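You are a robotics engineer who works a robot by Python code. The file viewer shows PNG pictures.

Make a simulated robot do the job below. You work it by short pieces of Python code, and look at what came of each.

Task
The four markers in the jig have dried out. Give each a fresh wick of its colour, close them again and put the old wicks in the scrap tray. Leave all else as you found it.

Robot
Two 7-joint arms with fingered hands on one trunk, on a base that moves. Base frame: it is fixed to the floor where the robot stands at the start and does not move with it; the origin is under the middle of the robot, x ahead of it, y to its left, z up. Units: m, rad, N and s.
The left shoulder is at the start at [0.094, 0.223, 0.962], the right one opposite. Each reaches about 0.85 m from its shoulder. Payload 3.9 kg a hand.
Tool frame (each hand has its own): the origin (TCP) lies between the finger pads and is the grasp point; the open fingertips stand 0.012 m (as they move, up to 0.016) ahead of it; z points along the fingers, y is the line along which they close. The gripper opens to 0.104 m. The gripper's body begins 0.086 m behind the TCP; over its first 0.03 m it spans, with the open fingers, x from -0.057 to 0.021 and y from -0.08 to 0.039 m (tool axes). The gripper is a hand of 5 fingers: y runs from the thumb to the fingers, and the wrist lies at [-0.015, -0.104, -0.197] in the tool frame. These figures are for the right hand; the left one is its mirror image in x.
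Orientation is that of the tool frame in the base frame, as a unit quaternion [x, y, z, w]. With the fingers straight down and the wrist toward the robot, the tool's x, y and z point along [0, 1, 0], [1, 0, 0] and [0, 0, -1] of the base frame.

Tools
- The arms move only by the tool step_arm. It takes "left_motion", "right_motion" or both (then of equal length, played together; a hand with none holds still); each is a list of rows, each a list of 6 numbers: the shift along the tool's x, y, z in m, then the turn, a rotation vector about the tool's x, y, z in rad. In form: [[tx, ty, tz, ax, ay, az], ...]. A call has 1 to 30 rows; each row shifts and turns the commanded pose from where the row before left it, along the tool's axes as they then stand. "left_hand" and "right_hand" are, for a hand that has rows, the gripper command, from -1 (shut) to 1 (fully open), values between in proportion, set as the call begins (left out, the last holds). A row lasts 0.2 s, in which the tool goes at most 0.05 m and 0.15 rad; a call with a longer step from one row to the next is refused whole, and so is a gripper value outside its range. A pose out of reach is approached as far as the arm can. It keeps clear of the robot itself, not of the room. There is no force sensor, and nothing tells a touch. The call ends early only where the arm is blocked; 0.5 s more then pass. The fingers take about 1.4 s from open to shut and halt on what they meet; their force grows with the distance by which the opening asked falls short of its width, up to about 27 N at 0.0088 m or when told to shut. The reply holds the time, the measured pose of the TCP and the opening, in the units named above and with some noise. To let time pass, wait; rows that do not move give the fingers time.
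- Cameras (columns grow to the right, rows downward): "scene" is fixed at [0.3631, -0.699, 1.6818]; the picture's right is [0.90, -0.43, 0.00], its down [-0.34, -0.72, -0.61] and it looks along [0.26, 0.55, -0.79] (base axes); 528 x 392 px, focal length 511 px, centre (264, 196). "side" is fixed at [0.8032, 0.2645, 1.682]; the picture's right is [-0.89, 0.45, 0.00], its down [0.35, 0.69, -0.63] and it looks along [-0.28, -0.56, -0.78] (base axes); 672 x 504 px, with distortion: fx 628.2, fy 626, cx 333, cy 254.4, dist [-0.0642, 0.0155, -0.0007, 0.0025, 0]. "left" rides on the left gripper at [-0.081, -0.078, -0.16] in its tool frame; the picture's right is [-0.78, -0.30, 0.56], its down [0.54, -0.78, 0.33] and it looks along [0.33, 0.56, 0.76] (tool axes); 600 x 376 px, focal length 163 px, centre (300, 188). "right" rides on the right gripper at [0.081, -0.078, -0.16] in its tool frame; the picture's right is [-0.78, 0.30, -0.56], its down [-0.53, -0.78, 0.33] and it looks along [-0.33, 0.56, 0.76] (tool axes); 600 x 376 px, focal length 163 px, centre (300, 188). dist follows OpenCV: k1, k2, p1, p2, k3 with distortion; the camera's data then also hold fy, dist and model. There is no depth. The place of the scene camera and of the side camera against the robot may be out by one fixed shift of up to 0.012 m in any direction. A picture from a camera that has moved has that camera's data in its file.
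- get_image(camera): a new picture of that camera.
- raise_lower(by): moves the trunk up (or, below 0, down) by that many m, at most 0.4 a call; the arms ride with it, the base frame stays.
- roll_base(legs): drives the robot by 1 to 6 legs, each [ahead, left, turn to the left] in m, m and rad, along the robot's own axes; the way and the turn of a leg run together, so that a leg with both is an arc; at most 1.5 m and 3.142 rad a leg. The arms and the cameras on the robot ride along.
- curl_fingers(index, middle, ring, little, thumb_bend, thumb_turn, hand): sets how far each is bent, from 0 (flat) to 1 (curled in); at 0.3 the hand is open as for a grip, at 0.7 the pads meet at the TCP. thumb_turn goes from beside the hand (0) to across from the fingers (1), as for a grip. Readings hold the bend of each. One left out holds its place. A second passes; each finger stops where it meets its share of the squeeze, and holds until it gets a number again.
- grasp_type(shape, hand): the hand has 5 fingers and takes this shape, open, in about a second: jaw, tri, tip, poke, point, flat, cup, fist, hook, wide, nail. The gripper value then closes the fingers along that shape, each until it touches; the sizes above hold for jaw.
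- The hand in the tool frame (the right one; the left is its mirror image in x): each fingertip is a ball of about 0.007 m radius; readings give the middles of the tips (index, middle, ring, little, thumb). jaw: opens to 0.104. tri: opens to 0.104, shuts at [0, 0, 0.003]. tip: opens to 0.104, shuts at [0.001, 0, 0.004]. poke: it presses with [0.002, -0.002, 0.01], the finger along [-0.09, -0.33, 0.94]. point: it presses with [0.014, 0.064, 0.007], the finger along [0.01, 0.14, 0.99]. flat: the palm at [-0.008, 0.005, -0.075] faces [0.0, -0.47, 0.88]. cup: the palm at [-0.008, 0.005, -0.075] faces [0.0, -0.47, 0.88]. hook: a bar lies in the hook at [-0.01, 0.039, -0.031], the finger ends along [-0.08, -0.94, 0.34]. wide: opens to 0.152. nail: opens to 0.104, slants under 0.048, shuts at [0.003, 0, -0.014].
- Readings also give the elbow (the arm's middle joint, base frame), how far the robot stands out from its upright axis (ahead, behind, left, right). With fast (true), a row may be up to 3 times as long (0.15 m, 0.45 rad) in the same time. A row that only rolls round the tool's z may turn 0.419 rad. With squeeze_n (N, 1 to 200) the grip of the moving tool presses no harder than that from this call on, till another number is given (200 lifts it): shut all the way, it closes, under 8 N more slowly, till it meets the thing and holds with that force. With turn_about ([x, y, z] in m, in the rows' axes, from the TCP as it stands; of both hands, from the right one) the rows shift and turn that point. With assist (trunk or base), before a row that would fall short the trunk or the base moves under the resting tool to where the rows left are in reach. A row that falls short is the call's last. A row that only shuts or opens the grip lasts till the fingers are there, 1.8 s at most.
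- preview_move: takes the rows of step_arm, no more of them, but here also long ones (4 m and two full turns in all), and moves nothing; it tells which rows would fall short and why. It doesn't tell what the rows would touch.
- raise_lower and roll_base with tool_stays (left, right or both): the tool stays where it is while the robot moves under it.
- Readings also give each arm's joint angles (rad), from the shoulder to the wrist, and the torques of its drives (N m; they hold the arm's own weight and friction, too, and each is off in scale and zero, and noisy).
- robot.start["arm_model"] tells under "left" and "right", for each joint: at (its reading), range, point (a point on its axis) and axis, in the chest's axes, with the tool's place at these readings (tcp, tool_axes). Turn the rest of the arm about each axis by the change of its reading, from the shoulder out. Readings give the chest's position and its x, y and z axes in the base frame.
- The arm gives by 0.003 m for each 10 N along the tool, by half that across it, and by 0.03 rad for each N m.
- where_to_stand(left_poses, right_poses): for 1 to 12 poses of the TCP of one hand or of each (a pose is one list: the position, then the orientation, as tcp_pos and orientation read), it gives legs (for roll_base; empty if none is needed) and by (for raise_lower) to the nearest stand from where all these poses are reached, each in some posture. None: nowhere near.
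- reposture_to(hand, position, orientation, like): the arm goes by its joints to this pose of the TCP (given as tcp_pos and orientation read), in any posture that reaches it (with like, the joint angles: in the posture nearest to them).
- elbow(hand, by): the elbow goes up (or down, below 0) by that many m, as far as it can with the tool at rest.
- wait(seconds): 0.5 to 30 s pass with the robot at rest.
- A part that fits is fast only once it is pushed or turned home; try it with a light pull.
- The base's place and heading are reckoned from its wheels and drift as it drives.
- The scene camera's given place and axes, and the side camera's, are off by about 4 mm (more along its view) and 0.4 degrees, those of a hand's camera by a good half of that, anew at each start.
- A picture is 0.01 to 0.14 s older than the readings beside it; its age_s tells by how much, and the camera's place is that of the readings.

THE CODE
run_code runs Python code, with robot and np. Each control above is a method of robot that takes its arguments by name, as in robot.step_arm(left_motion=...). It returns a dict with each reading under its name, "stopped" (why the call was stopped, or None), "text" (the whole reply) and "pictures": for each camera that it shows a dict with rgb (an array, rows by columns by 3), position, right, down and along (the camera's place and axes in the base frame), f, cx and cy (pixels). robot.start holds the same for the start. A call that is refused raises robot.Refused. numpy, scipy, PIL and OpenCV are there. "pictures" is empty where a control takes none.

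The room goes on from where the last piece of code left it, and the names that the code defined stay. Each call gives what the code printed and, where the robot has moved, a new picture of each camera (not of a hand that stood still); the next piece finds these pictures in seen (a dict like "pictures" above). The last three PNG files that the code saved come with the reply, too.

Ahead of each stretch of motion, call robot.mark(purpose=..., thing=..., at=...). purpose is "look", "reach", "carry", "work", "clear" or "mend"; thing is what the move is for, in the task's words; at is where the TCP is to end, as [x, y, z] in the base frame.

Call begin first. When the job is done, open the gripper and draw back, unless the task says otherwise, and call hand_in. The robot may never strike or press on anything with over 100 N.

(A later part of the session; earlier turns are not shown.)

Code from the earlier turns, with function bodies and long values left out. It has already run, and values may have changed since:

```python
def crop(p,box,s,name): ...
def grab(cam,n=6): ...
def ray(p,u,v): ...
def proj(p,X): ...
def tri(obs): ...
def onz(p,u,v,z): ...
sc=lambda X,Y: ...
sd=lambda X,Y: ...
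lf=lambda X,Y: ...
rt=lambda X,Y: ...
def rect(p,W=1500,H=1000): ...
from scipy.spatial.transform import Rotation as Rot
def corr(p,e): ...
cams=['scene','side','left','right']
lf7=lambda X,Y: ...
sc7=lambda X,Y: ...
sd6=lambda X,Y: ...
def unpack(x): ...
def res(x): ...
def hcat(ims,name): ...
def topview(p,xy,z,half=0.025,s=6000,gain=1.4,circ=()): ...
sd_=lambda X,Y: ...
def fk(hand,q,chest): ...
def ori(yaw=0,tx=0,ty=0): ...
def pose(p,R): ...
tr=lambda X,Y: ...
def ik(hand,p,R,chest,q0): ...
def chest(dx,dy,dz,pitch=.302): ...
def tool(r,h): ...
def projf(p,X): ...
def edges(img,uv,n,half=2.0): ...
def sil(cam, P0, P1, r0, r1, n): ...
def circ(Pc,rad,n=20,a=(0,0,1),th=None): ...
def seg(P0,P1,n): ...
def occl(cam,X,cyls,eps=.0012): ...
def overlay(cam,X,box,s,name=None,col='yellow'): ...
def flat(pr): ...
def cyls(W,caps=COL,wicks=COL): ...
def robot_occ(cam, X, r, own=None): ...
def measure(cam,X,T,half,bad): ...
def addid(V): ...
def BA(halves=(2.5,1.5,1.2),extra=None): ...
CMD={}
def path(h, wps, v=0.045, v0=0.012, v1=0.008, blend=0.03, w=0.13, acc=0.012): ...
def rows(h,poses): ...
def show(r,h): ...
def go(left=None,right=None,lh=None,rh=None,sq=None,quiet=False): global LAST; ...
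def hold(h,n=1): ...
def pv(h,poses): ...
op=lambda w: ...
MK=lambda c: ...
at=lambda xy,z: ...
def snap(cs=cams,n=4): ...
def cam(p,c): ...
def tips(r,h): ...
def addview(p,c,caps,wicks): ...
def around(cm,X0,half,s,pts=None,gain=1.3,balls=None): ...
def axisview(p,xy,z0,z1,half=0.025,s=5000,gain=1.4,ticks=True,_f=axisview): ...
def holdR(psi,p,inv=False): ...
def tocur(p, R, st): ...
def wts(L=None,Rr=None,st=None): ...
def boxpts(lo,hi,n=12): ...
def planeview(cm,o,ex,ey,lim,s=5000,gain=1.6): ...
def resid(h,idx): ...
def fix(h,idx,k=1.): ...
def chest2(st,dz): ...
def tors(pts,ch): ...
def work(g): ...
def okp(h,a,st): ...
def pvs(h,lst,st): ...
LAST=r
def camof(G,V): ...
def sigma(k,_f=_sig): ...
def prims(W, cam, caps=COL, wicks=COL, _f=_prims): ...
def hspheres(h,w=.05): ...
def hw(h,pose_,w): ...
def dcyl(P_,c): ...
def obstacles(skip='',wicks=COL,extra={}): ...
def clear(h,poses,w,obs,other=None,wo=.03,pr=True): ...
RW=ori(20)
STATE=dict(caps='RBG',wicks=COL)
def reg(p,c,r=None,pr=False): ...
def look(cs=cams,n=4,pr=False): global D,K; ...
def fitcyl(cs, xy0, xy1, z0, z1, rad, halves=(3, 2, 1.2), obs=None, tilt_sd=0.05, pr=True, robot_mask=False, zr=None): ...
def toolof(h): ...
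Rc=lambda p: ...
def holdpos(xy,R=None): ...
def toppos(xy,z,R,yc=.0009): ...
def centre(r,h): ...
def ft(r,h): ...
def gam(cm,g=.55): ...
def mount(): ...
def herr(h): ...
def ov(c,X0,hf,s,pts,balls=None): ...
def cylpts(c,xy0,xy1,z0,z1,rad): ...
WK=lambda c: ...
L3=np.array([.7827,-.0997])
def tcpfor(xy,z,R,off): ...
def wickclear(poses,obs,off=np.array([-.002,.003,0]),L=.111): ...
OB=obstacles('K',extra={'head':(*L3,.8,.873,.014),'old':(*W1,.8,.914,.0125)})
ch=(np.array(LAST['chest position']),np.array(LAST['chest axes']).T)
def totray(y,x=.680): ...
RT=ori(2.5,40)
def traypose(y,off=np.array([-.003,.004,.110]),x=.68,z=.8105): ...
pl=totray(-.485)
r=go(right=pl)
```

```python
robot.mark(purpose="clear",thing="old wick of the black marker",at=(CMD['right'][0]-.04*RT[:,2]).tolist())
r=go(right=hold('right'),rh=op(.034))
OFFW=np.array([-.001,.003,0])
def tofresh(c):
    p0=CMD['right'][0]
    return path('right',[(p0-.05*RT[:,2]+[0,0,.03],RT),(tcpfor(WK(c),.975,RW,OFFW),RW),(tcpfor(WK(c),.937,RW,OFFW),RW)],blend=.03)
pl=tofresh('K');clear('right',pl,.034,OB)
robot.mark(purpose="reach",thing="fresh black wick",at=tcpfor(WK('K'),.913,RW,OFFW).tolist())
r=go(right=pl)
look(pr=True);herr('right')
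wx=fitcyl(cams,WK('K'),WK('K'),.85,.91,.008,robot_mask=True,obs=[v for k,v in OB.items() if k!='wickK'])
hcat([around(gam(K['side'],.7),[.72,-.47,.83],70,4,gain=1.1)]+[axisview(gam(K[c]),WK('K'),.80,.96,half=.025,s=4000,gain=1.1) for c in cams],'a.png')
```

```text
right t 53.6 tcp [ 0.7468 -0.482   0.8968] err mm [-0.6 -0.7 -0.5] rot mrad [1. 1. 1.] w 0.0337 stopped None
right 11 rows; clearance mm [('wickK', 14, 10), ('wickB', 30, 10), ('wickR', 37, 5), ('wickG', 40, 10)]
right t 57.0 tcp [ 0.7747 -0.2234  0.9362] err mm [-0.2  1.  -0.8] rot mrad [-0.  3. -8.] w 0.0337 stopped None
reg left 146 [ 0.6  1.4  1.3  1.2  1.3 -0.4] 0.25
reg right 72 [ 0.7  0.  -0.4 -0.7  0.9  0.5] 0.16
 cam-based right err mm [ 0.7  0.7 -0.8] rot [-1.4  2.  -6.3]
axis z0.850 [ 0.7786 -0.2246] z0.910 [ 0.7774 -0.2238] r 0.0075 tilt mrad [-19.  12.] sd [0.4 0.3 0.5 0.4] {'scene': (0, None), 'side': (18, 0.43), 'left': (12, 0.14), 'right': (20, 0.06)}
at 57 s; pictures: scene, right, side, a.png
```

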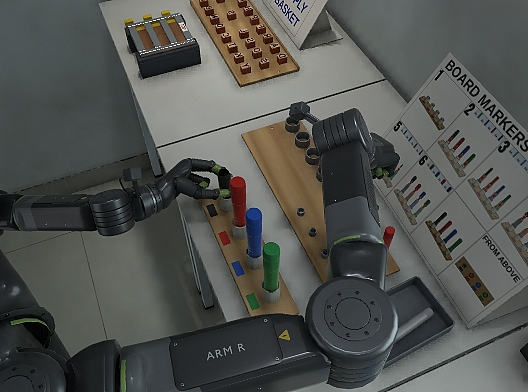

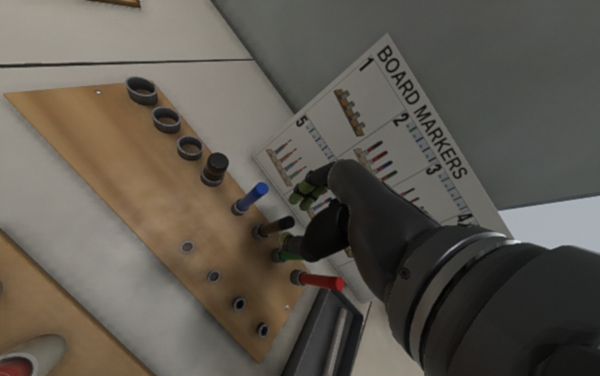

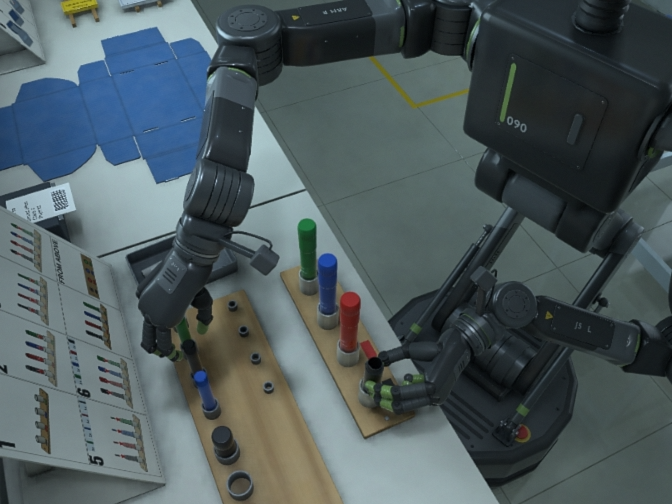

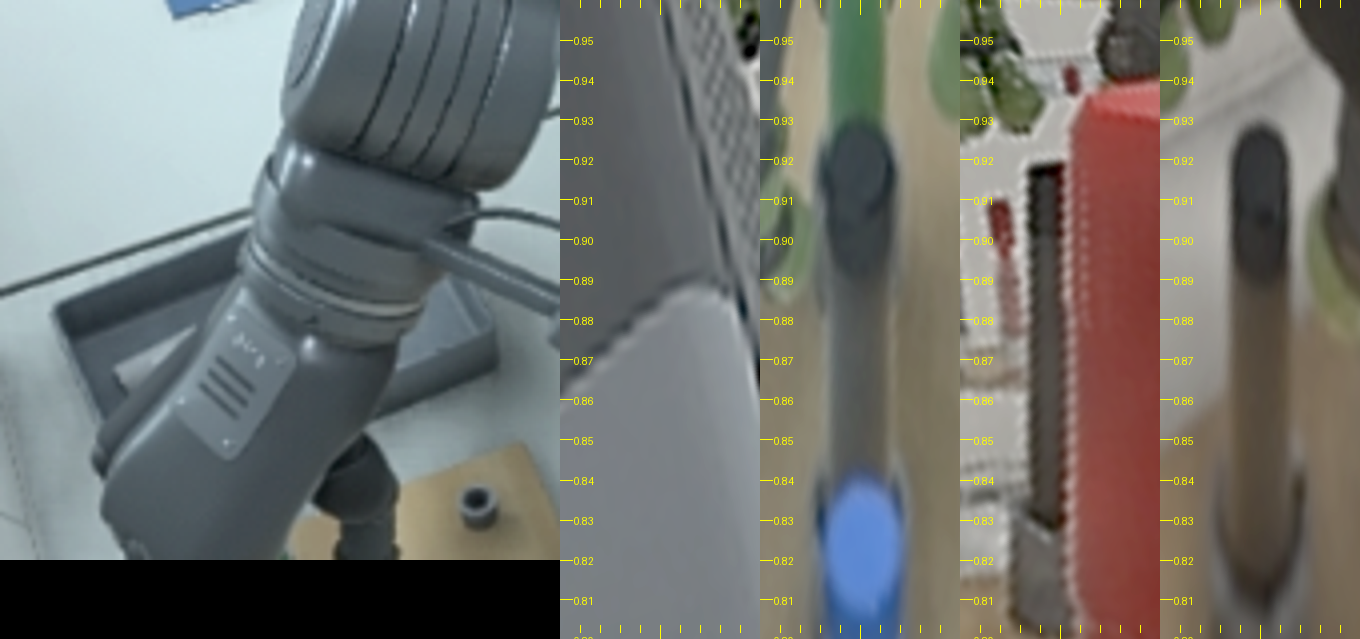

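```python
OFFW=np.array([-.0005,.0033,0])
r=go(right=path('right',[(tcpfor(WK('K'),.9148,RW,OFFW)-[.0003,.0008,0],RW)],v=.012))
r=go(right=hold('right'),rh=op(.009));ft(r,'right')
pG=CMD['right'][0].copy()
BARK=np.array([.560,-.0825])
def tobarrel(xy,z=1.037):
    p0=CMD['right'][0];pt=tcpfor(xy,z,RW,OFFW)
    return path('right',[(at(p0,.975),RW),(np.array([p0[0]-.035,p0[1]+.01*np.sign(pt[1]-p0[1]),1.05]),RW),(np.array([.64,pt[1],1.05]),RW),(pt+[0,0,.013],RW),(pt,RW)],blend=.03,v0=.006,acc=.008)
pl=tobarrel(BARK);OB=obstacles('K',wicks='RBG',extra={'head':(*L3,.8,.873,.014),'old':(*BARK,.8,.914,.0125)})
clear('right',pl,.012,OB);wickclear(pl,OB)
robot.mark(purpose="carry",thing="fresh black wick",at=tcpfor(BARK,.922,RW,OFFW).tolist())
r=go(right=pl);ft(r,'right');ft(r,'left')
STATE['wicks']='RBG'
look(pr=True);herr('right')
wx=fitcyl(['left','right','side'],BARK,BARK,.935,1.01,.008,halves=(5,3,2,1.2),zr={'right':(.945,.99),'side':(.94,.985)})
hcat([axisview(gam(K[c]),BARK,.86,1.06,half=.025,s=5000,gain=1.1) for c in('left','right','side','scene')],'b.png')
```

```text
right t 57.9 tcp [ 0.7744 -0.225   0.9148] err mm [-0.1  0.8  0. ] rot mrad [ 4. -1.  2.] w 0.0337 stopped None
right t 59.3 tcp [ 0.7741 -0.225   0.9148] err mm [-0.4  0.8  0. ] rot mrad [ 4. -1.  2.] w 0.0127 stopped None
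right tips mm [[8.1, 10.5, 2.7], [-9.4, 13.3, 3.2], [0.7, -12.2, 1.9]] w 0.0127 circle (array([-2.3,  1.3]), 13.9) tq [18.74, -0.35, 6.43, 0.82, -0.72, -0.46, 0.02]
right 13 rows; clearance mm [('wickB', 28, 0), ('wickG', 32, 0), ('wickR', 68, 0), ('markerR', 79, 12)]
  wick clearance [('old', 10, 12), ('wickG', 36, 0), ('wickB', 39, 3)]
right t 62.3 tcp [ 0.5561 -0.083   1.0373] err mm [-0.6  0.2  0.3] rot mrad [0. 0. 1.] w 0.0123 stopped None
right tips mm [[8.0, 10.4, 2.7], [-9.4, 13.3, 3.2], [-0.5, -12.8, 2.2]] w 0.0123 circle (array([-2.5,  1.1]), 14.0) tq [16.13, 0.69, 6.18, -0.17, -1.01, -0.19, -0.03]
left tips mm [[-8.7, 14.6, 3.7], [8.3, 14.7, 3.7], [-0.8, -19.8, 3.5]] w 0.0201 circle  tq [4.81, 0.82, 3.76, 4.68, -0.99, 0.47, 0.02]
reg left 135 [ 0.5  1.2  1.2  0.5  0.9 -1. ] 0.25
reg right 131 [-0.2  0.3 -0.5 -1.2 -0.1  0.4] 0.15
 cam-based right err mm [-0.   0.4 -0.2] rot [ 1.3  0.8 -1.1]
axis z0.935 [ 0.5563 -0.0834] z1.010 [ 0.5588 -0.0824] r 0.0078 tilt mrad [34. 13.] sd [0.4 0.2 0.5 0.2] {'left': (22, 0.18), 'right': (24, 0.11), 'side': (23, 0.1)}
at 62 s; pictures: scene, right, side, b.png
```

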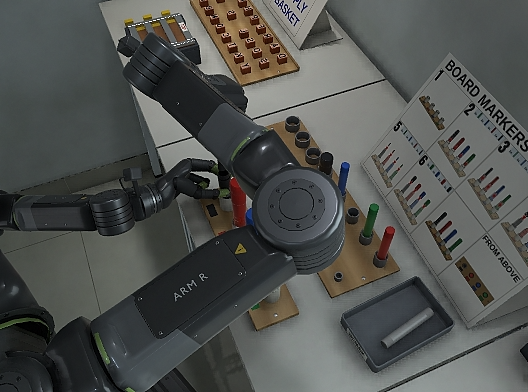

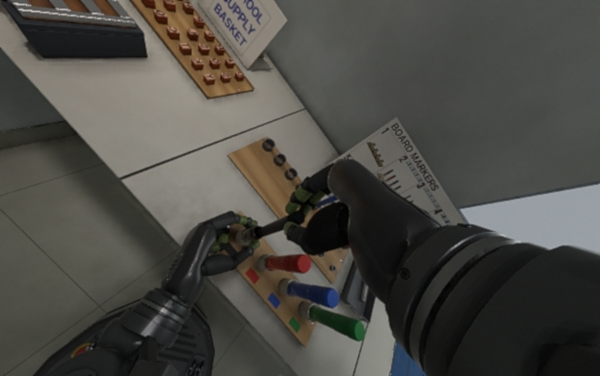

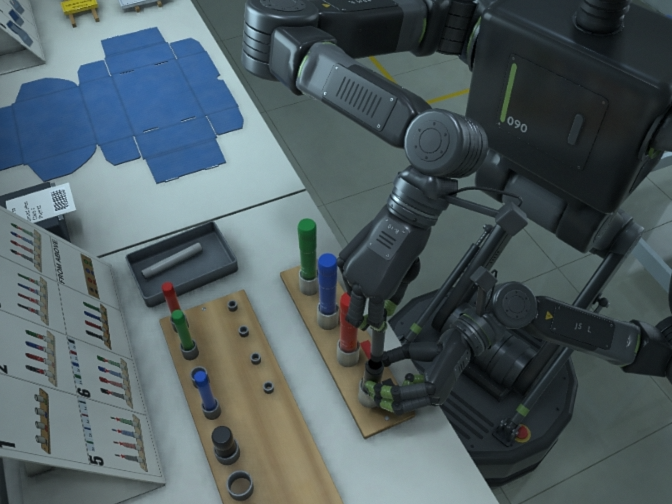

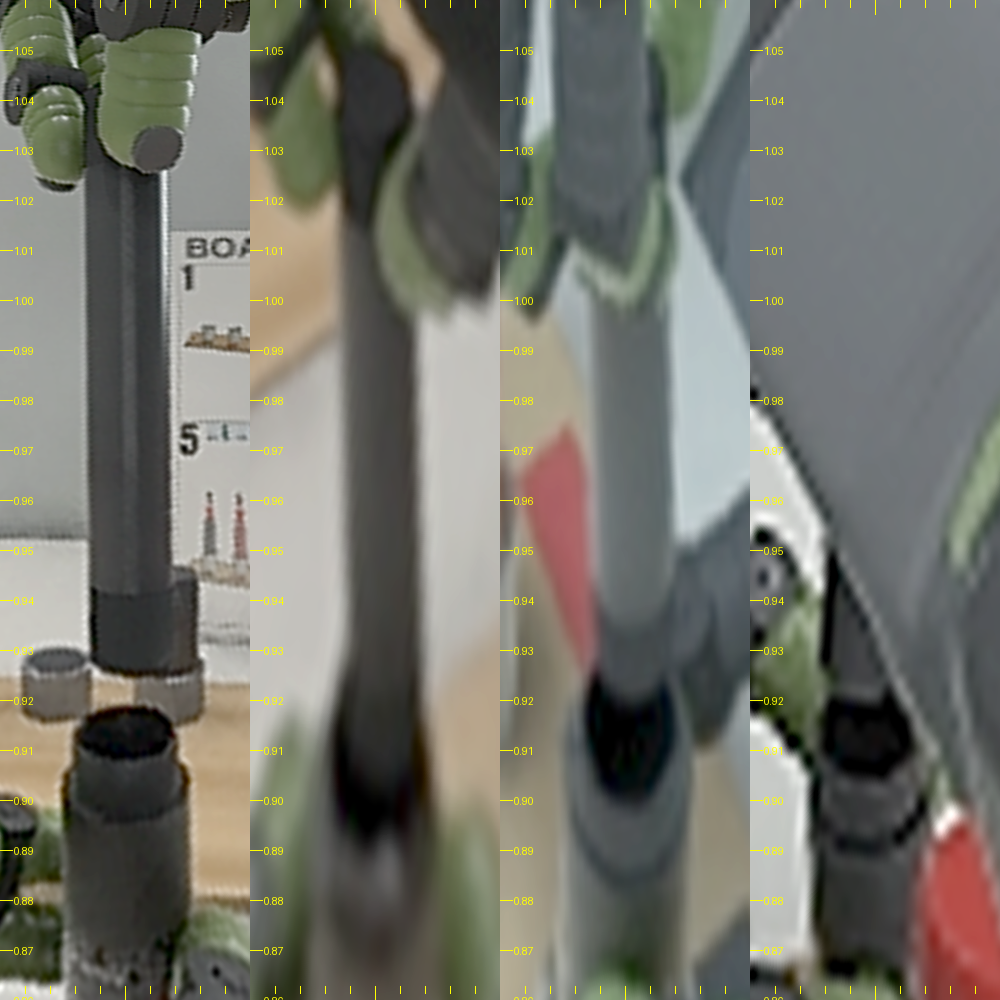

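```python
look(n=8)
def fitmouth(cs,xy,z=.913,halves=(2,1.2)):
    # barrel sides under the shoulder, neck sides and the neck's rim
    x=np.r_[xy,z,0,0].astype(float);x0=x.copy()
    def pts(x,c):
        f=lambda dz:np.r_[x[:2]+x[3:5]*dz,x[2]+dz]
        v=K[c]['position'][:2]-x[:2];a0=np.arctan2(v[1],v[0])+np.pi;out=[]
        el=(K[c]['position'][2]-z)/np.linalg.norm(v)
        if c=='left':
            out+=[sil(K[c],f(-.045),f(-.012),.0122,.0122,10),sil(K[c],f(-.006),f(-.001),.0102,.0102,3)]
            th=a0+np.linspace(-1,1,7);out.append((f(0)+.0102*np.stack([np.cos(th),np.sin(th),0*th],1),np.stack([-np.sin(th),np.cos(th),0*th],1)))
        else: out+=[sil(K[c],f(-.034),f(-.012),.0122,.0122,8)]
        if c!='right':
            th=a0+np.pi+np.linspace(-1.2,1.2,9);out.append((f(0)+.0091*np.stack([np.cos(th),np.sin(th),0*th],1),np.stack([-np.sin(th),np.cos(th),0*th],1)))
        return np.concatenate([a for a,b in out]),np.concatenate([b for a,b in out])
    sg=np.array([.005,.005,.002,.02,.02])
    for half in halves:
        M={c:measure(K[c],*pts(x,c),half,np.zeros(len(pts(x,c)[0]),bool)) for c in cs}
        f=lambda x:[((projf(K[c],pts(x,c)[0][M[c][0]])-M[c][1][M[c][0]])*M[c][2][M[c][0]]).sum(1) for c in cs]
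        for it in range(3):
            r0=np.concatenate(f(x));J=np.stack([(np.concatenate(f(x+np.eye(5)[i]*1e-5))-r0)/1e-5 for i in range(5)],1)
            w=1/(1+(r0/(half/3))**2)/.5**2;H=J.T@(J*w[:,None])+np.diag(1/sg**2);x=x-np.linalg.solve(H,J.T@(w*r0)+(x-x0)/sg**2)
    print('mouth',x[:3],'tilt mrad',np.round(x[3:]*1e3),'sd',np.round(np.sqrt(np.diag(np.linalg.inv(H)))*1e3,1),{c:(len(a),round(float(np.median(np.abs(a))),2)) for c,a in zip(cs,f(x)) if len(a)})
    return x,{c:pts(x,c)[0] for c in cs}
mo,mp=fitmouth(['left','side','right'],[.559,-.0826])
wx=fitcyl(['left','right','side'],wx(.935),wx(1.01),.935,1.01,.008,halves=(2,1.2),zr={'right':(.945,.99),'side':(.94,.985)})
hcat([ov(c,mo[:3],hf,s,np.r_[mp[c],sil(K[c],at(wx(.928),.928),at(wx(.96),.96),.008,.008,8)[0]]) for c,hf,s in(('left',40,8),('right',20,16),('side',26,12))],'a.png')
```

```text
mouth [ 0.559  -0.0826  0.9138] tilt mrad [-4. -5.] sd [ 0.3  0.2  0.2 12.5  7.8] {'left': (39, 0.32), 'side': (25, 0.17), 'right': (7, 0.15)}
axis z0.935 [ 0.5562 -0.0834] z1.010 [ 0.559  -0.0824] r 0.0077 tilt mrad [37. 13.] sd [0.4 0.2 0.5 0.2] {'left': (21, 0.09), 'right': (24, 0.1), 'side': (23, 0.15)}
at 62 s; pictures: a.png
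```

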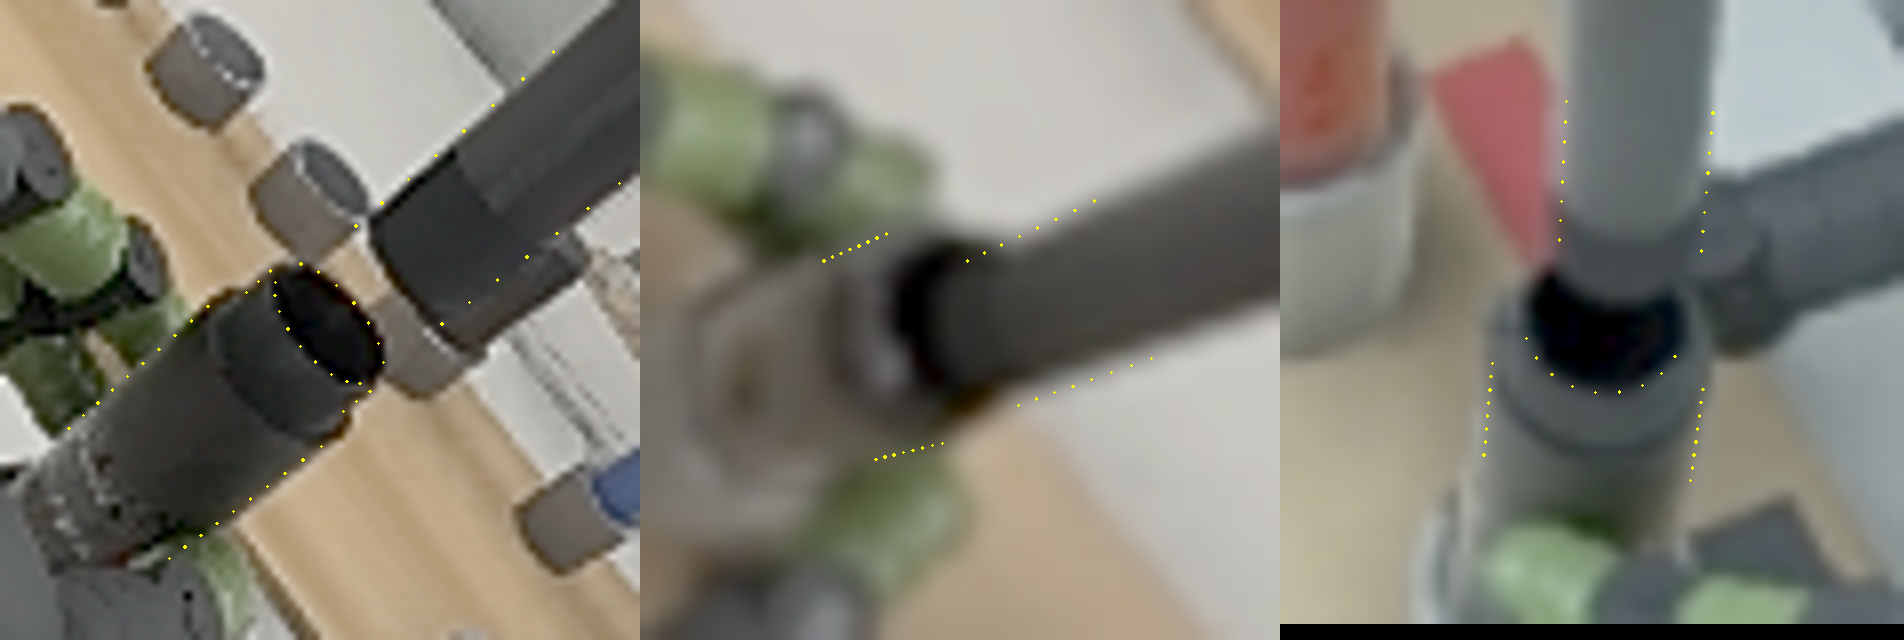

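```python
def align(end,tilt,goal,gtilt):
    a=np.r_[tilt,1.];b=np.r_[gtilt,1.];a/=np.linalg.norm(a);b/=np.linalg.norm(b);Q=Rot.from_rotvec(np.cross(a,b)).as_matrix()
    return np.array(goal)+Q@(CMD['right'][0]-end),Q@CMD['right'][1]
tl=lambda f:(f(1.)-f(.9))/.1
ZE=.9275;BT=np.array([-.008,0.])
pa=align(at(wx(ZE),ZE),tl(wx),at(mo[:2],.9175),BT)
r=go(right=path('right',[pa],v=.004,v0=.004,v1=.004));ft(r,'right')
look(['left','right','side'],n=6)
mo,mp=fitmouth(['left','side','right'],mo[:2])
wx=fitcyl(['left','right','side'],mo[:2],mo[:2],.925,1.0,.008,halves=(3,2,1.2),zr={'right':(.935,.98),'side':(.93,.975)})
print('end off mm',np.round((wx(.9175)-mo[:2])*1e3,1))
hcat([axisview(gam(K[c]),mo[:2],.88,.97,half=.025,s=8000,gain=1.1) for c in('left','right','side')],'b.png')
```

```text
right t 63.4 tcp [ 0.5551 -0.0834  1.0275] err mm [0.2 0.3 0.6] rot mrad [-2. -2.  1.] w 0.0122 stopped None
right tips mm [[8.0, 10.4, 2.7], [-9.4, 13.3, 3.2], [-0.5, -12.8, 2.2]] w 0.0122 circle (array([-2.5,  1.1]), 14.0) tq [16.1, 0.87, 6.35, -0.33, -1.06, -0.07, -0.03]
mouth [ 0.5588 -0.0826  0.9137] tilt mrad [-10.  -3.] sd [ 0.3  0.2  0.2 13.2  8.2] {'left': (35, 0.32), 'side': (25, 0.26), 'right': (7, 0.54)}
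axis z0.925 [ 0.5593 -0.0831] z1.000 [ 0.5576 -0.0836] r 0.0080 tilt mrad [-21.  -6.] sd [0.5 0.2 0.7 0.2] {'left': (24, 0.24), 'right': (24, 0.25), 'side': (22, 0.49)}
end off mm [ 0.6 -0.5]
at 63 s; pictures: scene, right, side, b.png
```

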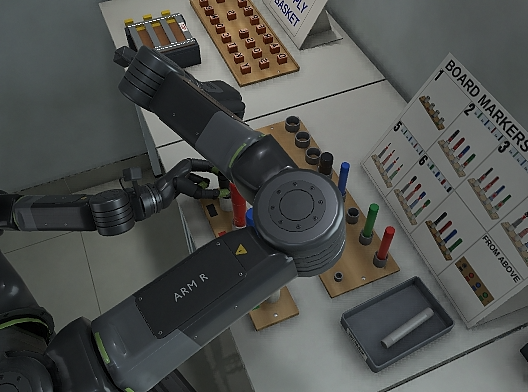

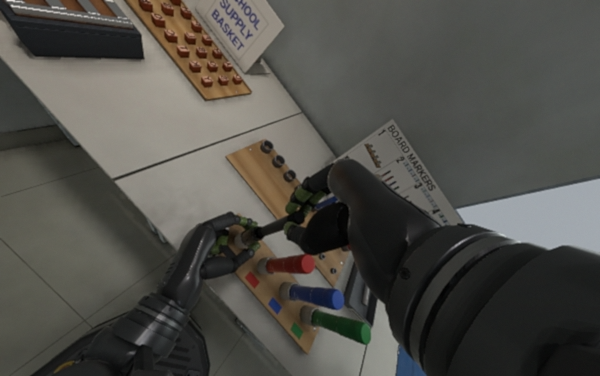

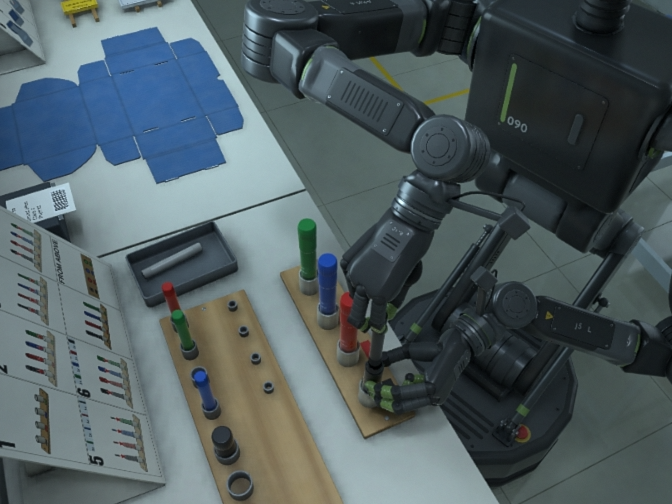

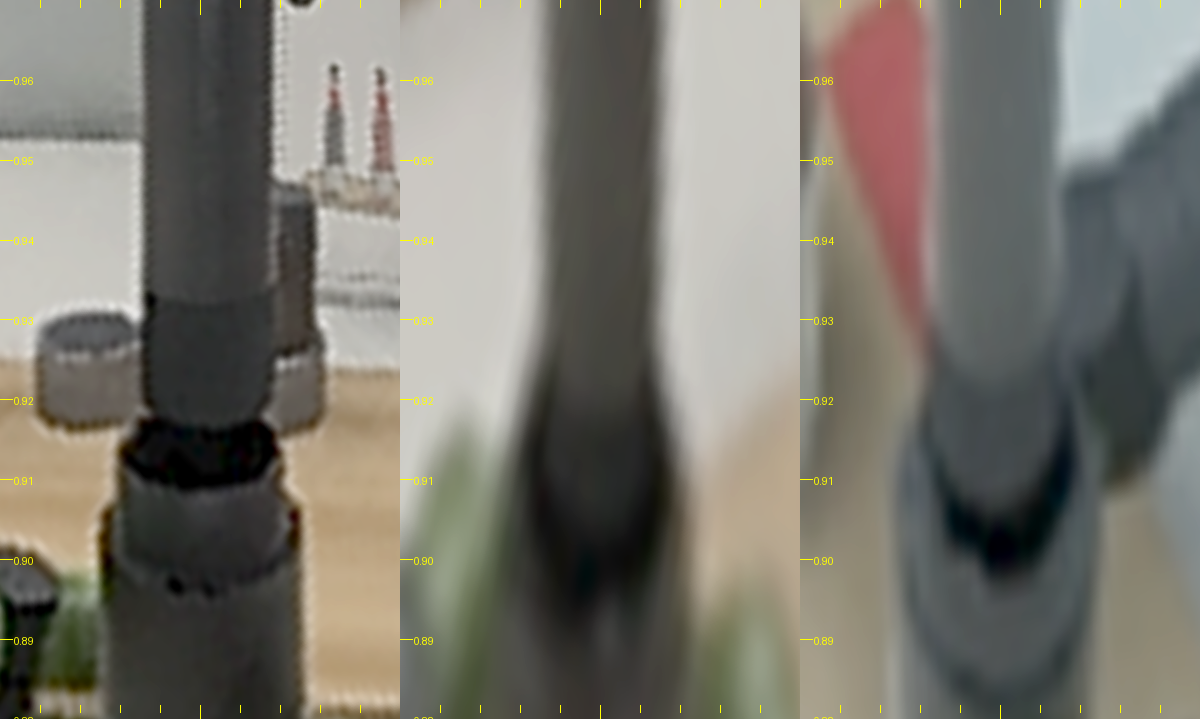

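```python
robot.mark(purpose="work",thing="fresh black wick, into the barrel",at=at(CMD['right'][0],.9215).tolist())
p0=CMD['right'][0]+[-.0006,.0007,0]
r=go(right=path('right',[(p0-[0,0,.002],None),(p0-[0,0,.024],None)],v=.005,v0=.002,v1=.005,blend=.001,acc=.001));ft(r,'right')
look(['left','right','side'])
hcat([axisview(gam(K[c]),mo[:2],.88,1.02,half=.025,s=6000,gain=1.1) for c in('left','right','side')],'b.png')
```

```text
right t 65.1 tcp [ 0.5543 -0.0826  1.003 ] err mm [0.  0.4 0.1] rot mrad [-1. -0.  1.] w 0.0122 stopped None
right tips mm [[9.4, 9.8, 3.2], [-9.4, 13.3, 3.2], [-0.5, -12.8, 2.2]] w 0.0122 circle (array([-1.9,  1.3]), 14.2) tq [16.57, 0.74, 6.38, 0.11, -1.15, -0.04, -0.02]
at 65 s; pictures: scene, right, side, b.png
```

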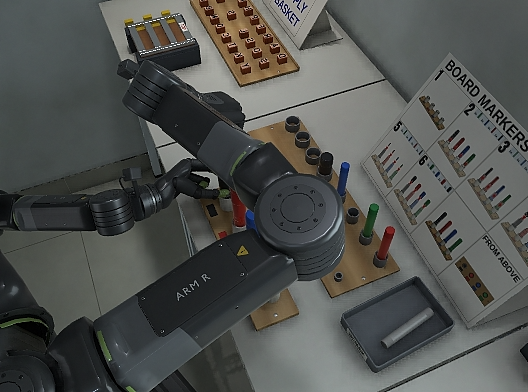

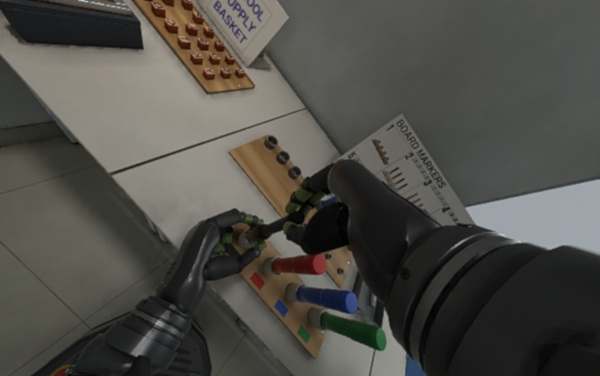

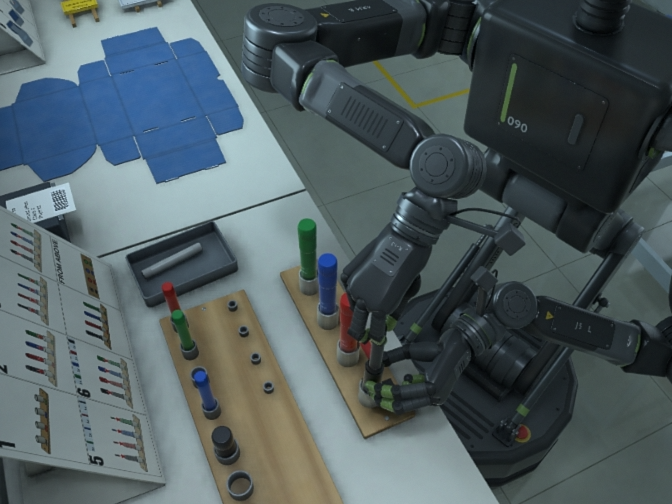

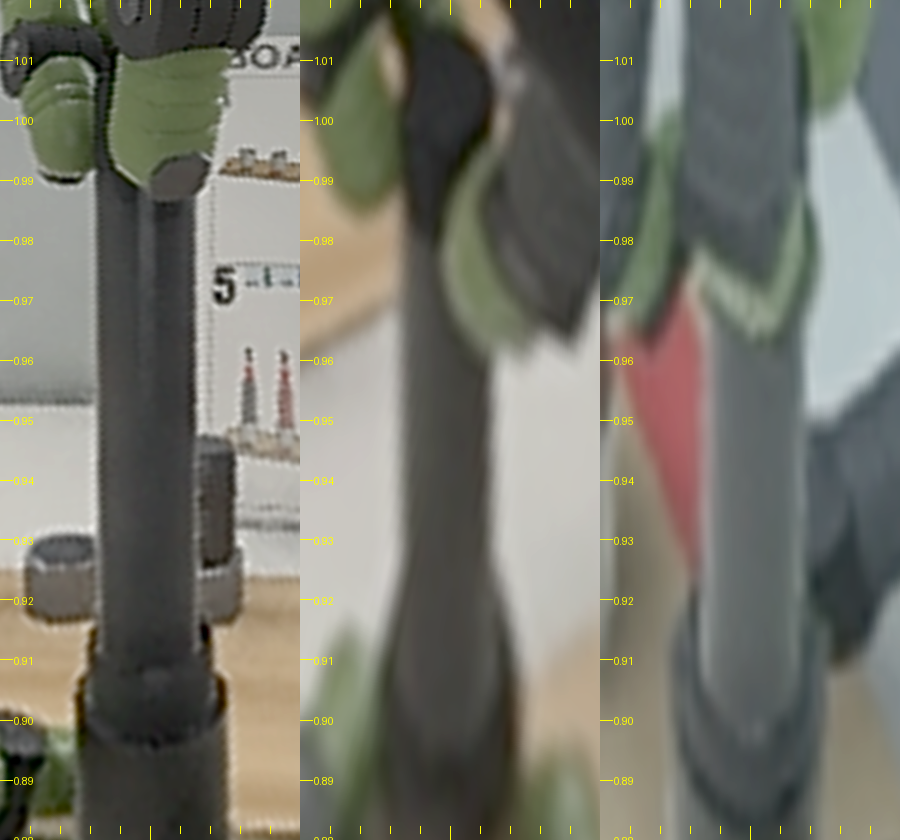

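```python
p0=CMD['right'][0]
r=go(right=path('right',[(at(p0[:2]+[.0006,0],.9195),None)],v=.018,v0=.006,v1=.002,acc=.003));ft(r,'right');ft(r,'left')
look(['left','right','side'])
im1=axisview(gam(K['left']),mo[:2],.87,.95,half=.025,s=8000,gain=1.1)
robot.mark(purpose="clear",thing="fresh black wick",at=at(CMD['right'][0],.96).tolist())
r=go(right=hold('right'),rh=op(.034))
look(['left','right','side'])
hcat([im1]+[axisview(gam(K[c]),mo[:2],.87,.95,half=.025,s=8000,gain=1.1) for c in('left','right','side')],'b.png')
```

```text
right t 67.3 tcp [ 0.5562 -0.0813  0.9256] err mm [1.3 1.7 6.1] rot mrad [ 3. -5. -2.] w 0.0125 stopped None
right tips mm [[8.4, 7.6, 2.7], [-8.9, 11.4, 1.6], [0.0, -13.3, 2.7]] w 0.0125 circle (array([-2.4, -0.2]), 13.3) tq [11.1, -2.33, 2.76, 1.1, 1.23, -0.36, -0.02]
left tips mm [[-8.9, 16.4, 3.9], [7.3, 16.1, 4.1], [-0.4, -21.3, 3.4]] w 0.0196 circle  tq [5.01, 0.1, 3.15, 5.06, -0.98, 0.74, 0.07]
right t 68.9 tcp [ 0.555  -0.0826  0.9194] err mm [ 0.1  0.4 -0.1] rot mrad [1. 2. 1.] w 0.0358 stopped None
at 69 s; pictures: scene, right, side, b.png
```

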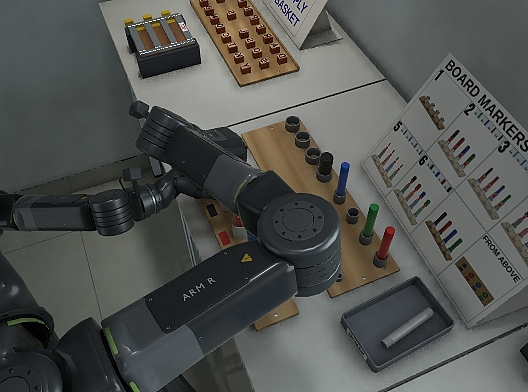

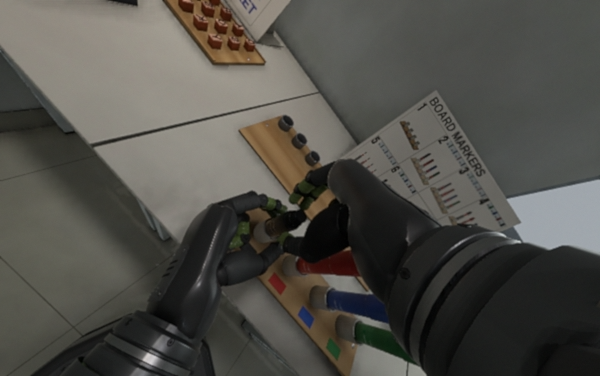

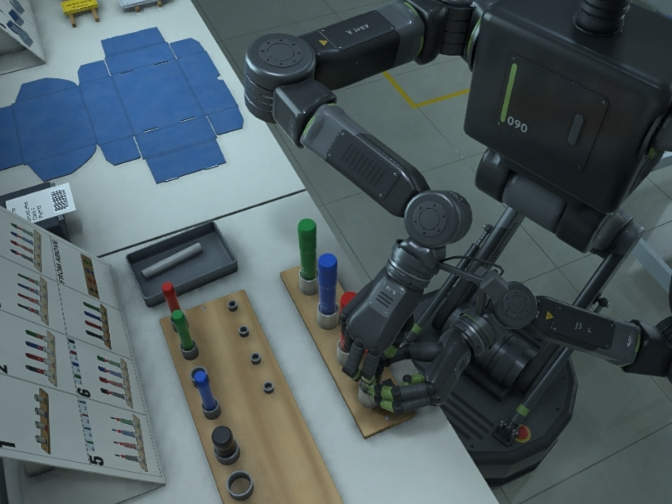

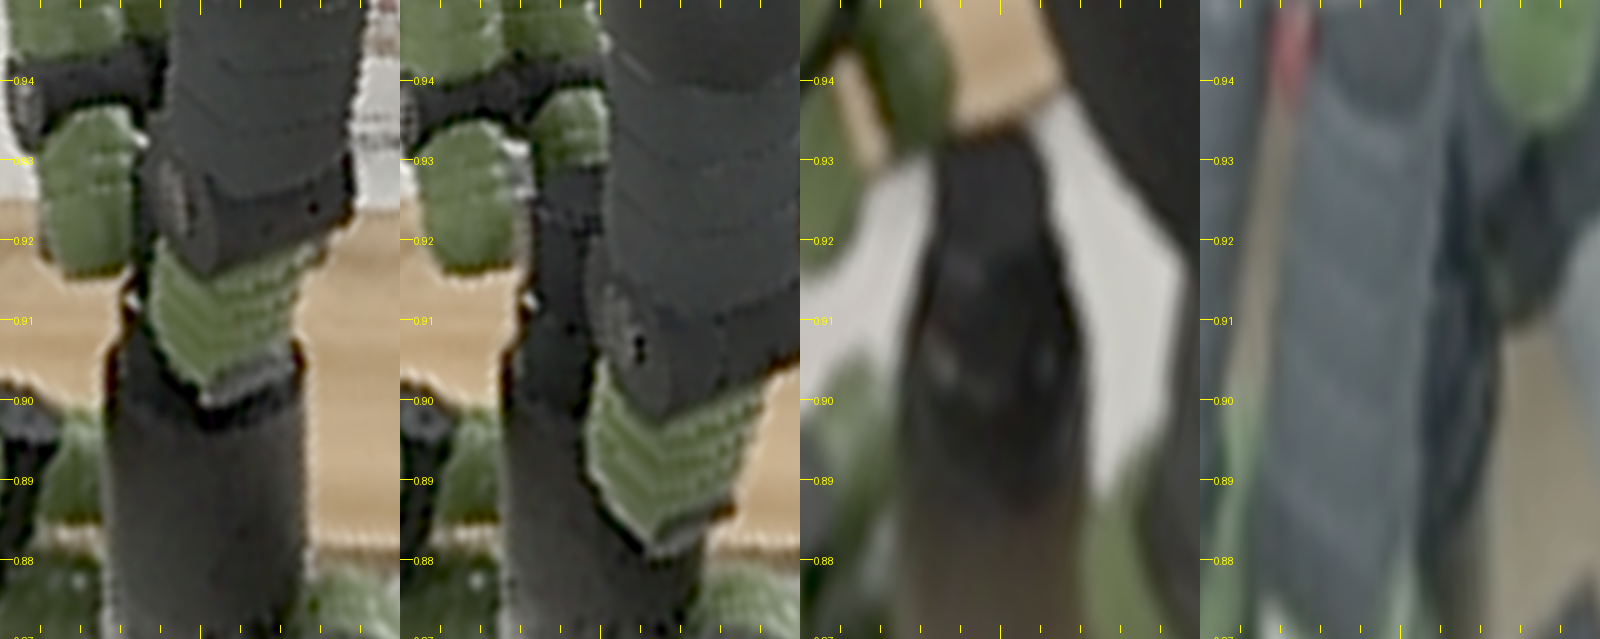

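```python
r=go(right=path('right',[(tcpfor(mo[:2],.975,RW,OFFW),RW)],v=.025,v1=.015))
look(n=8)
mo,mp=fitmouth(['left','side','scene'],mo[:2])
hcat([axisview(gam(K[c]),mo[:2],.87,.95,half=.025,s=8000,gain=1.1) for c in('left','right','side','scene')],'b.png')
```

```text
right t 69.9 tcp [ 0.5558 -0.0823  0.9756] err mm [0.3 1.  0.6] rot mrad [ 0. -3. -4.] w 0.0358 stopped None
mouth [ 0.559  -0.0829  0.9139] tilt mrad [-1. -1.] sd [ 0.5  0.2  0.5 16.8  8.8] {'left': (29, 0.36), 'side': (17, 0.48), 'scene': (8, 0.21)}
at 70 s; pictures: scene, right, side, b.png
```

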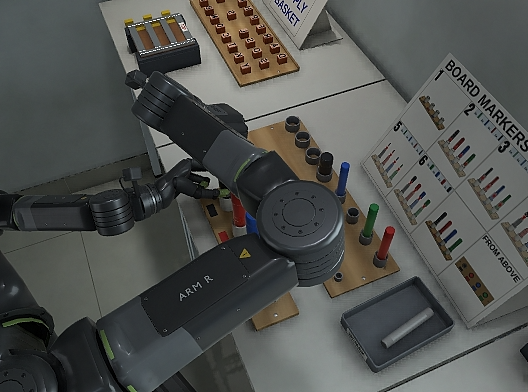

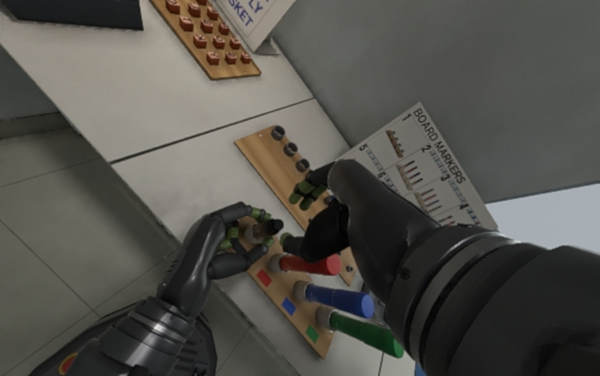

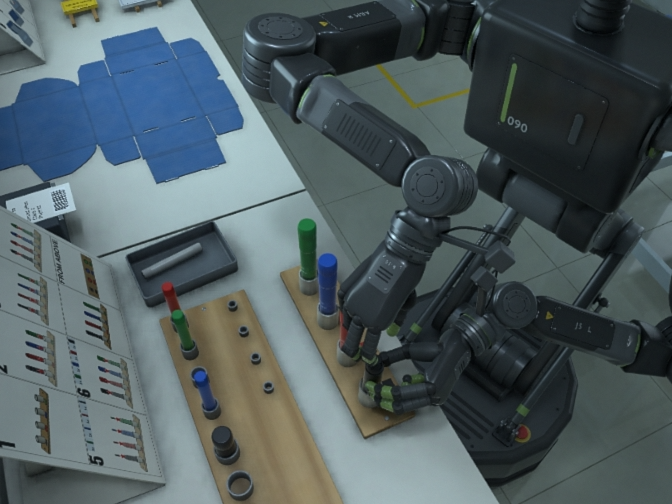

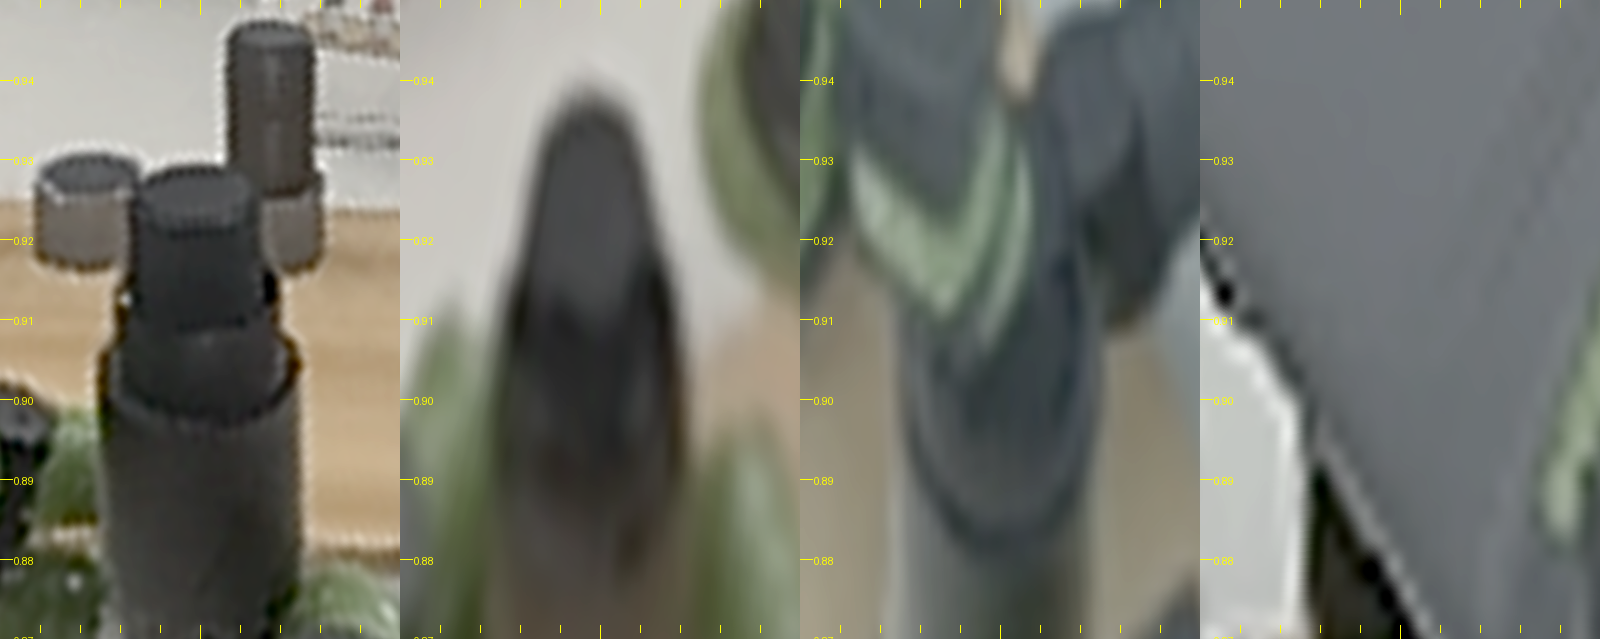

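```python
OB=obstacles('K',wicks='RBG',extra={'head':(*L3,.8,.873,.014),'old':(*mo[:2],.8,.927,.0125)})
OFFCAP=np.array([-.0005,.0027,0])
pl=path('right',[(tcpfor(L3,.965,RW,OFFCAP),RW),(tcpfor(L3,.892,RW,OFFCAP),RW)],blend=.04,v0=.015)
clear('right',pl,.046,OB)
robot.mark(purpose="reach",thing="cap and collar of the black marker",at=tcpfor(L3,.861,RW,OFFCAP).tolist())
r=go(right=pl,rh=op(.046))
look(pr=True);herr('right')
hx=fitcyl(cams,L3,L3,.84,.868,.0137,tilt_sd=.01,robot_mask=True)
hcat([axisview(gam(K[c]),L3,.79,.92,half=.025,s=6000,gain=1.1) for c in cams],'b.png')
```

```text
right 9 rows; clearance mm [('head', 13, 8), ('wickB', 24, 8), ('old', 36, 1), ('markerR', 41, 1)]
right t 72.1 tcp [ 0.7789 -0.1002  0.8921] err mm [-1.1 -0.   0.1] rot mrad [ 2. -4. -1.] w 0.046 stopped None
reg left 122 [-0.2 -0.3 -0.5 -1.1  0.   0.1] 0.18
reg right 18 [ 0.1  0.1  0.  -0.1  0.2 -0. ] 0.21
 cam-based right err mm [-0.3  0.6 -0.9] rot [ 2.6 -2.3 -0.4]
axis z0.840 [ 0.7833 -0.1001] z0.868 [ 0.7831 -0.1002] r 0.0134 tilt mrad [-5. -2.] sd [0.3 0.2 0.3 0.2] {'scene': (0, None), 'side': (12, 0.14), 'left': (21, 0.13), 'right': (23, 0.21)}
at 72 s; pictures: scene, right, side, b.png
```

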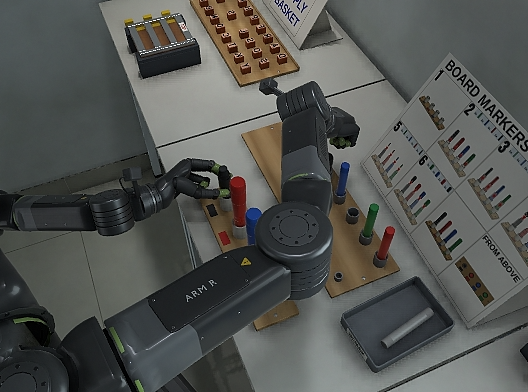

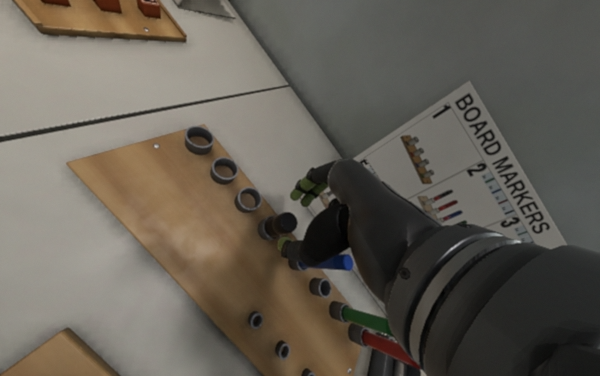

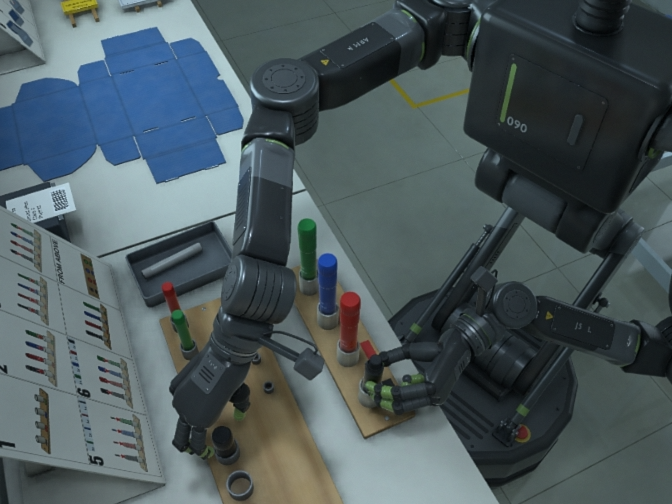

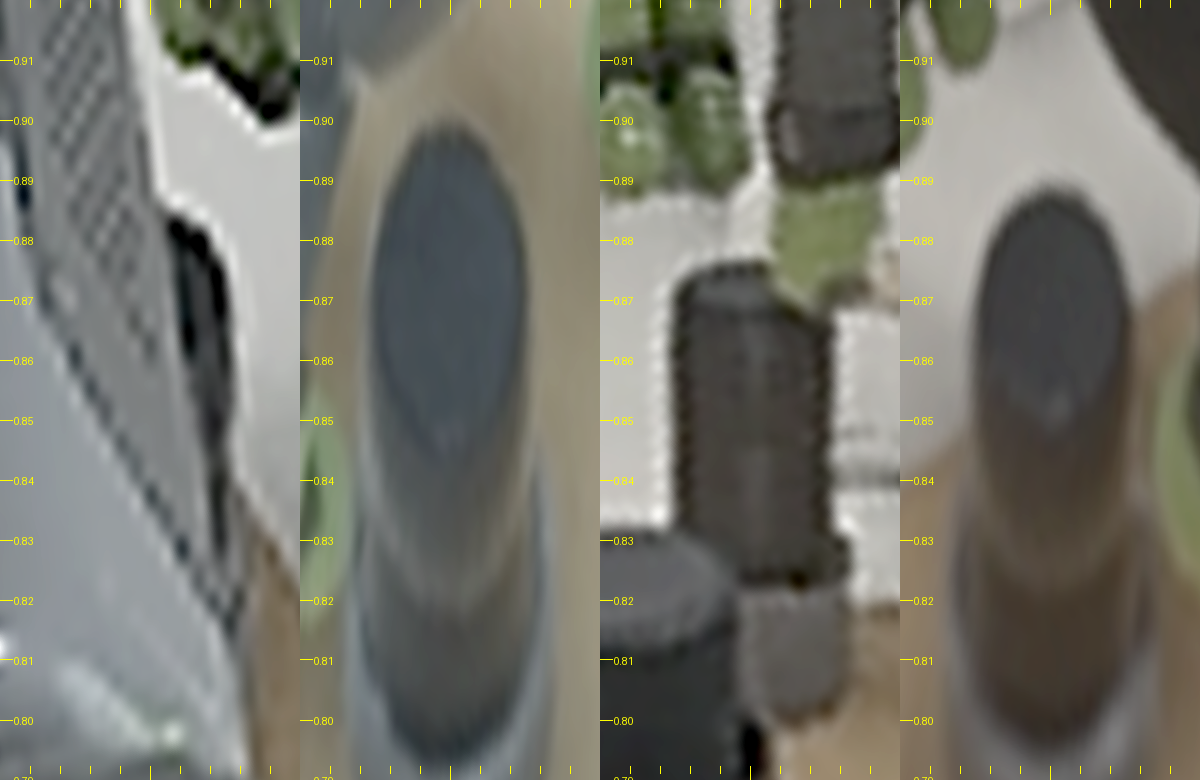

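```python
r=go(right=path('right',[(tcpfor([.783,-.1001],.861,RW,OFFCAP)+[.0007,-.0003,0],RW)],v=.015))
r=go(right=hold('right'),rh=op(.019));ft(r,'right')
def headto(xy,z=.990):
    p0=CMD['right'][0];pt=tcpfor(xy,z,RW,OFFCAP)
    return path('right',[(at(p0,.93),RW),(at(p0[:2]+[-.03,0],1.01),RW),(np.array([.63,pt[1],1.015]),RW),(at(pt,1.01),RW),(pt,RW)],blend=.03,v0=.006,acc=.008)
pl=headto(mo[:2]);clear('right',pl,.024,obstacles('K',wicks='RBG'))
robot.mark(purpose="carry",thing="cap and collar of the black marker",at=tcpfor(mo[:2],.96,RW,OFFCAP).tolist())
r=go(right=pl);ft(r,'right')
look(['left','right','side'],n=6);herr('right')
hx=fitcyl(['left','right','side'],mo[:2],mo[:2],.951,.977,.0136,zr={'right':(.95,.963),'side':(.95,.963)},tilt_sd=.02)
hc=fitcyl(['left','right','side'],hx(.94),hx(.94),.935,.945,.0125,tilt_sd=.01)
hcat([axisview(gam(K[c]),mo[:2],.88,1.01,half=.025,s=7000,gain=1.1) for c in('left','right','side')],'b.png')
```

```text
right t 73.1 tcp [ 0.7796 -0.098   0.8615] err mm [-1.4  2.9  0.5] rot mrad [ 2. -4. -1.] w 0.046 stopped None
right t 74.5 tcp [ 0.7796 -0.0983  0.8616] err mm [-1.4  2.6  0.6] rot mrad [ 2. -4. -1.] w 0.0208 stopped None
right tips mm [[9.3, 14.8, 3.8], [-8.8, 17.8, 4.8], [-0.4, -18.3, 2.1]] w 0.0208 circle (array([-2.4,  0.3]), 18.7) tq [20.76, -0.79, 5.01, 0.68, -0.76, -0.46, 0.0]
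right 13 rows; clearance mm [('wickB', 18, 0), ('markerR', 50, 12), ('table', 50, 0), ('hand', 83, 12)]
right t 77.6 tcp [ 0.5562 -0.0829  0.9911] err mm [-0.1  0.4  1.1] rot mrad [-1.  6. -4.] w 0.0207 stopped None
right tips mm [[9.3, 14.8, 3.8], [-8.3, 18.0, 4.5], [-1.1, -20.0, 3.6]] w 0.0207 circle (array([-2.6, -0.6]), 19.5) tq [16.25, -0.32, 6.35, -0.23, -0.96, -0.13, -0.04]
 cam-based right err mm [-0.1  1.   0.8] rot [ 1.2  4.4 -2. ]
axis z0.951 [ 0.5572 -0.0842] z0.977 [ 0.5572 -0.0844] r 0.0137 tilt mrad [-1. -6.] sd [0.3 0.1 0.4 0.2] {'left': (24, 0.12), 'right': (16, 0.13), 'side': (16, 0.17)}
axis z0.935 [ 0.5577 -0.0842] z0.945 [ 0.5577 -0.0842] r 0.0126 tilt mrad [-1.  1.] sd [0.2 0.1 0.2 0.1] {'left': (24, 0.13), 'right': (24, 0.15), 'side': (20, 0.71)}
at 78 s; pictures: scene, right, side, b.png
```

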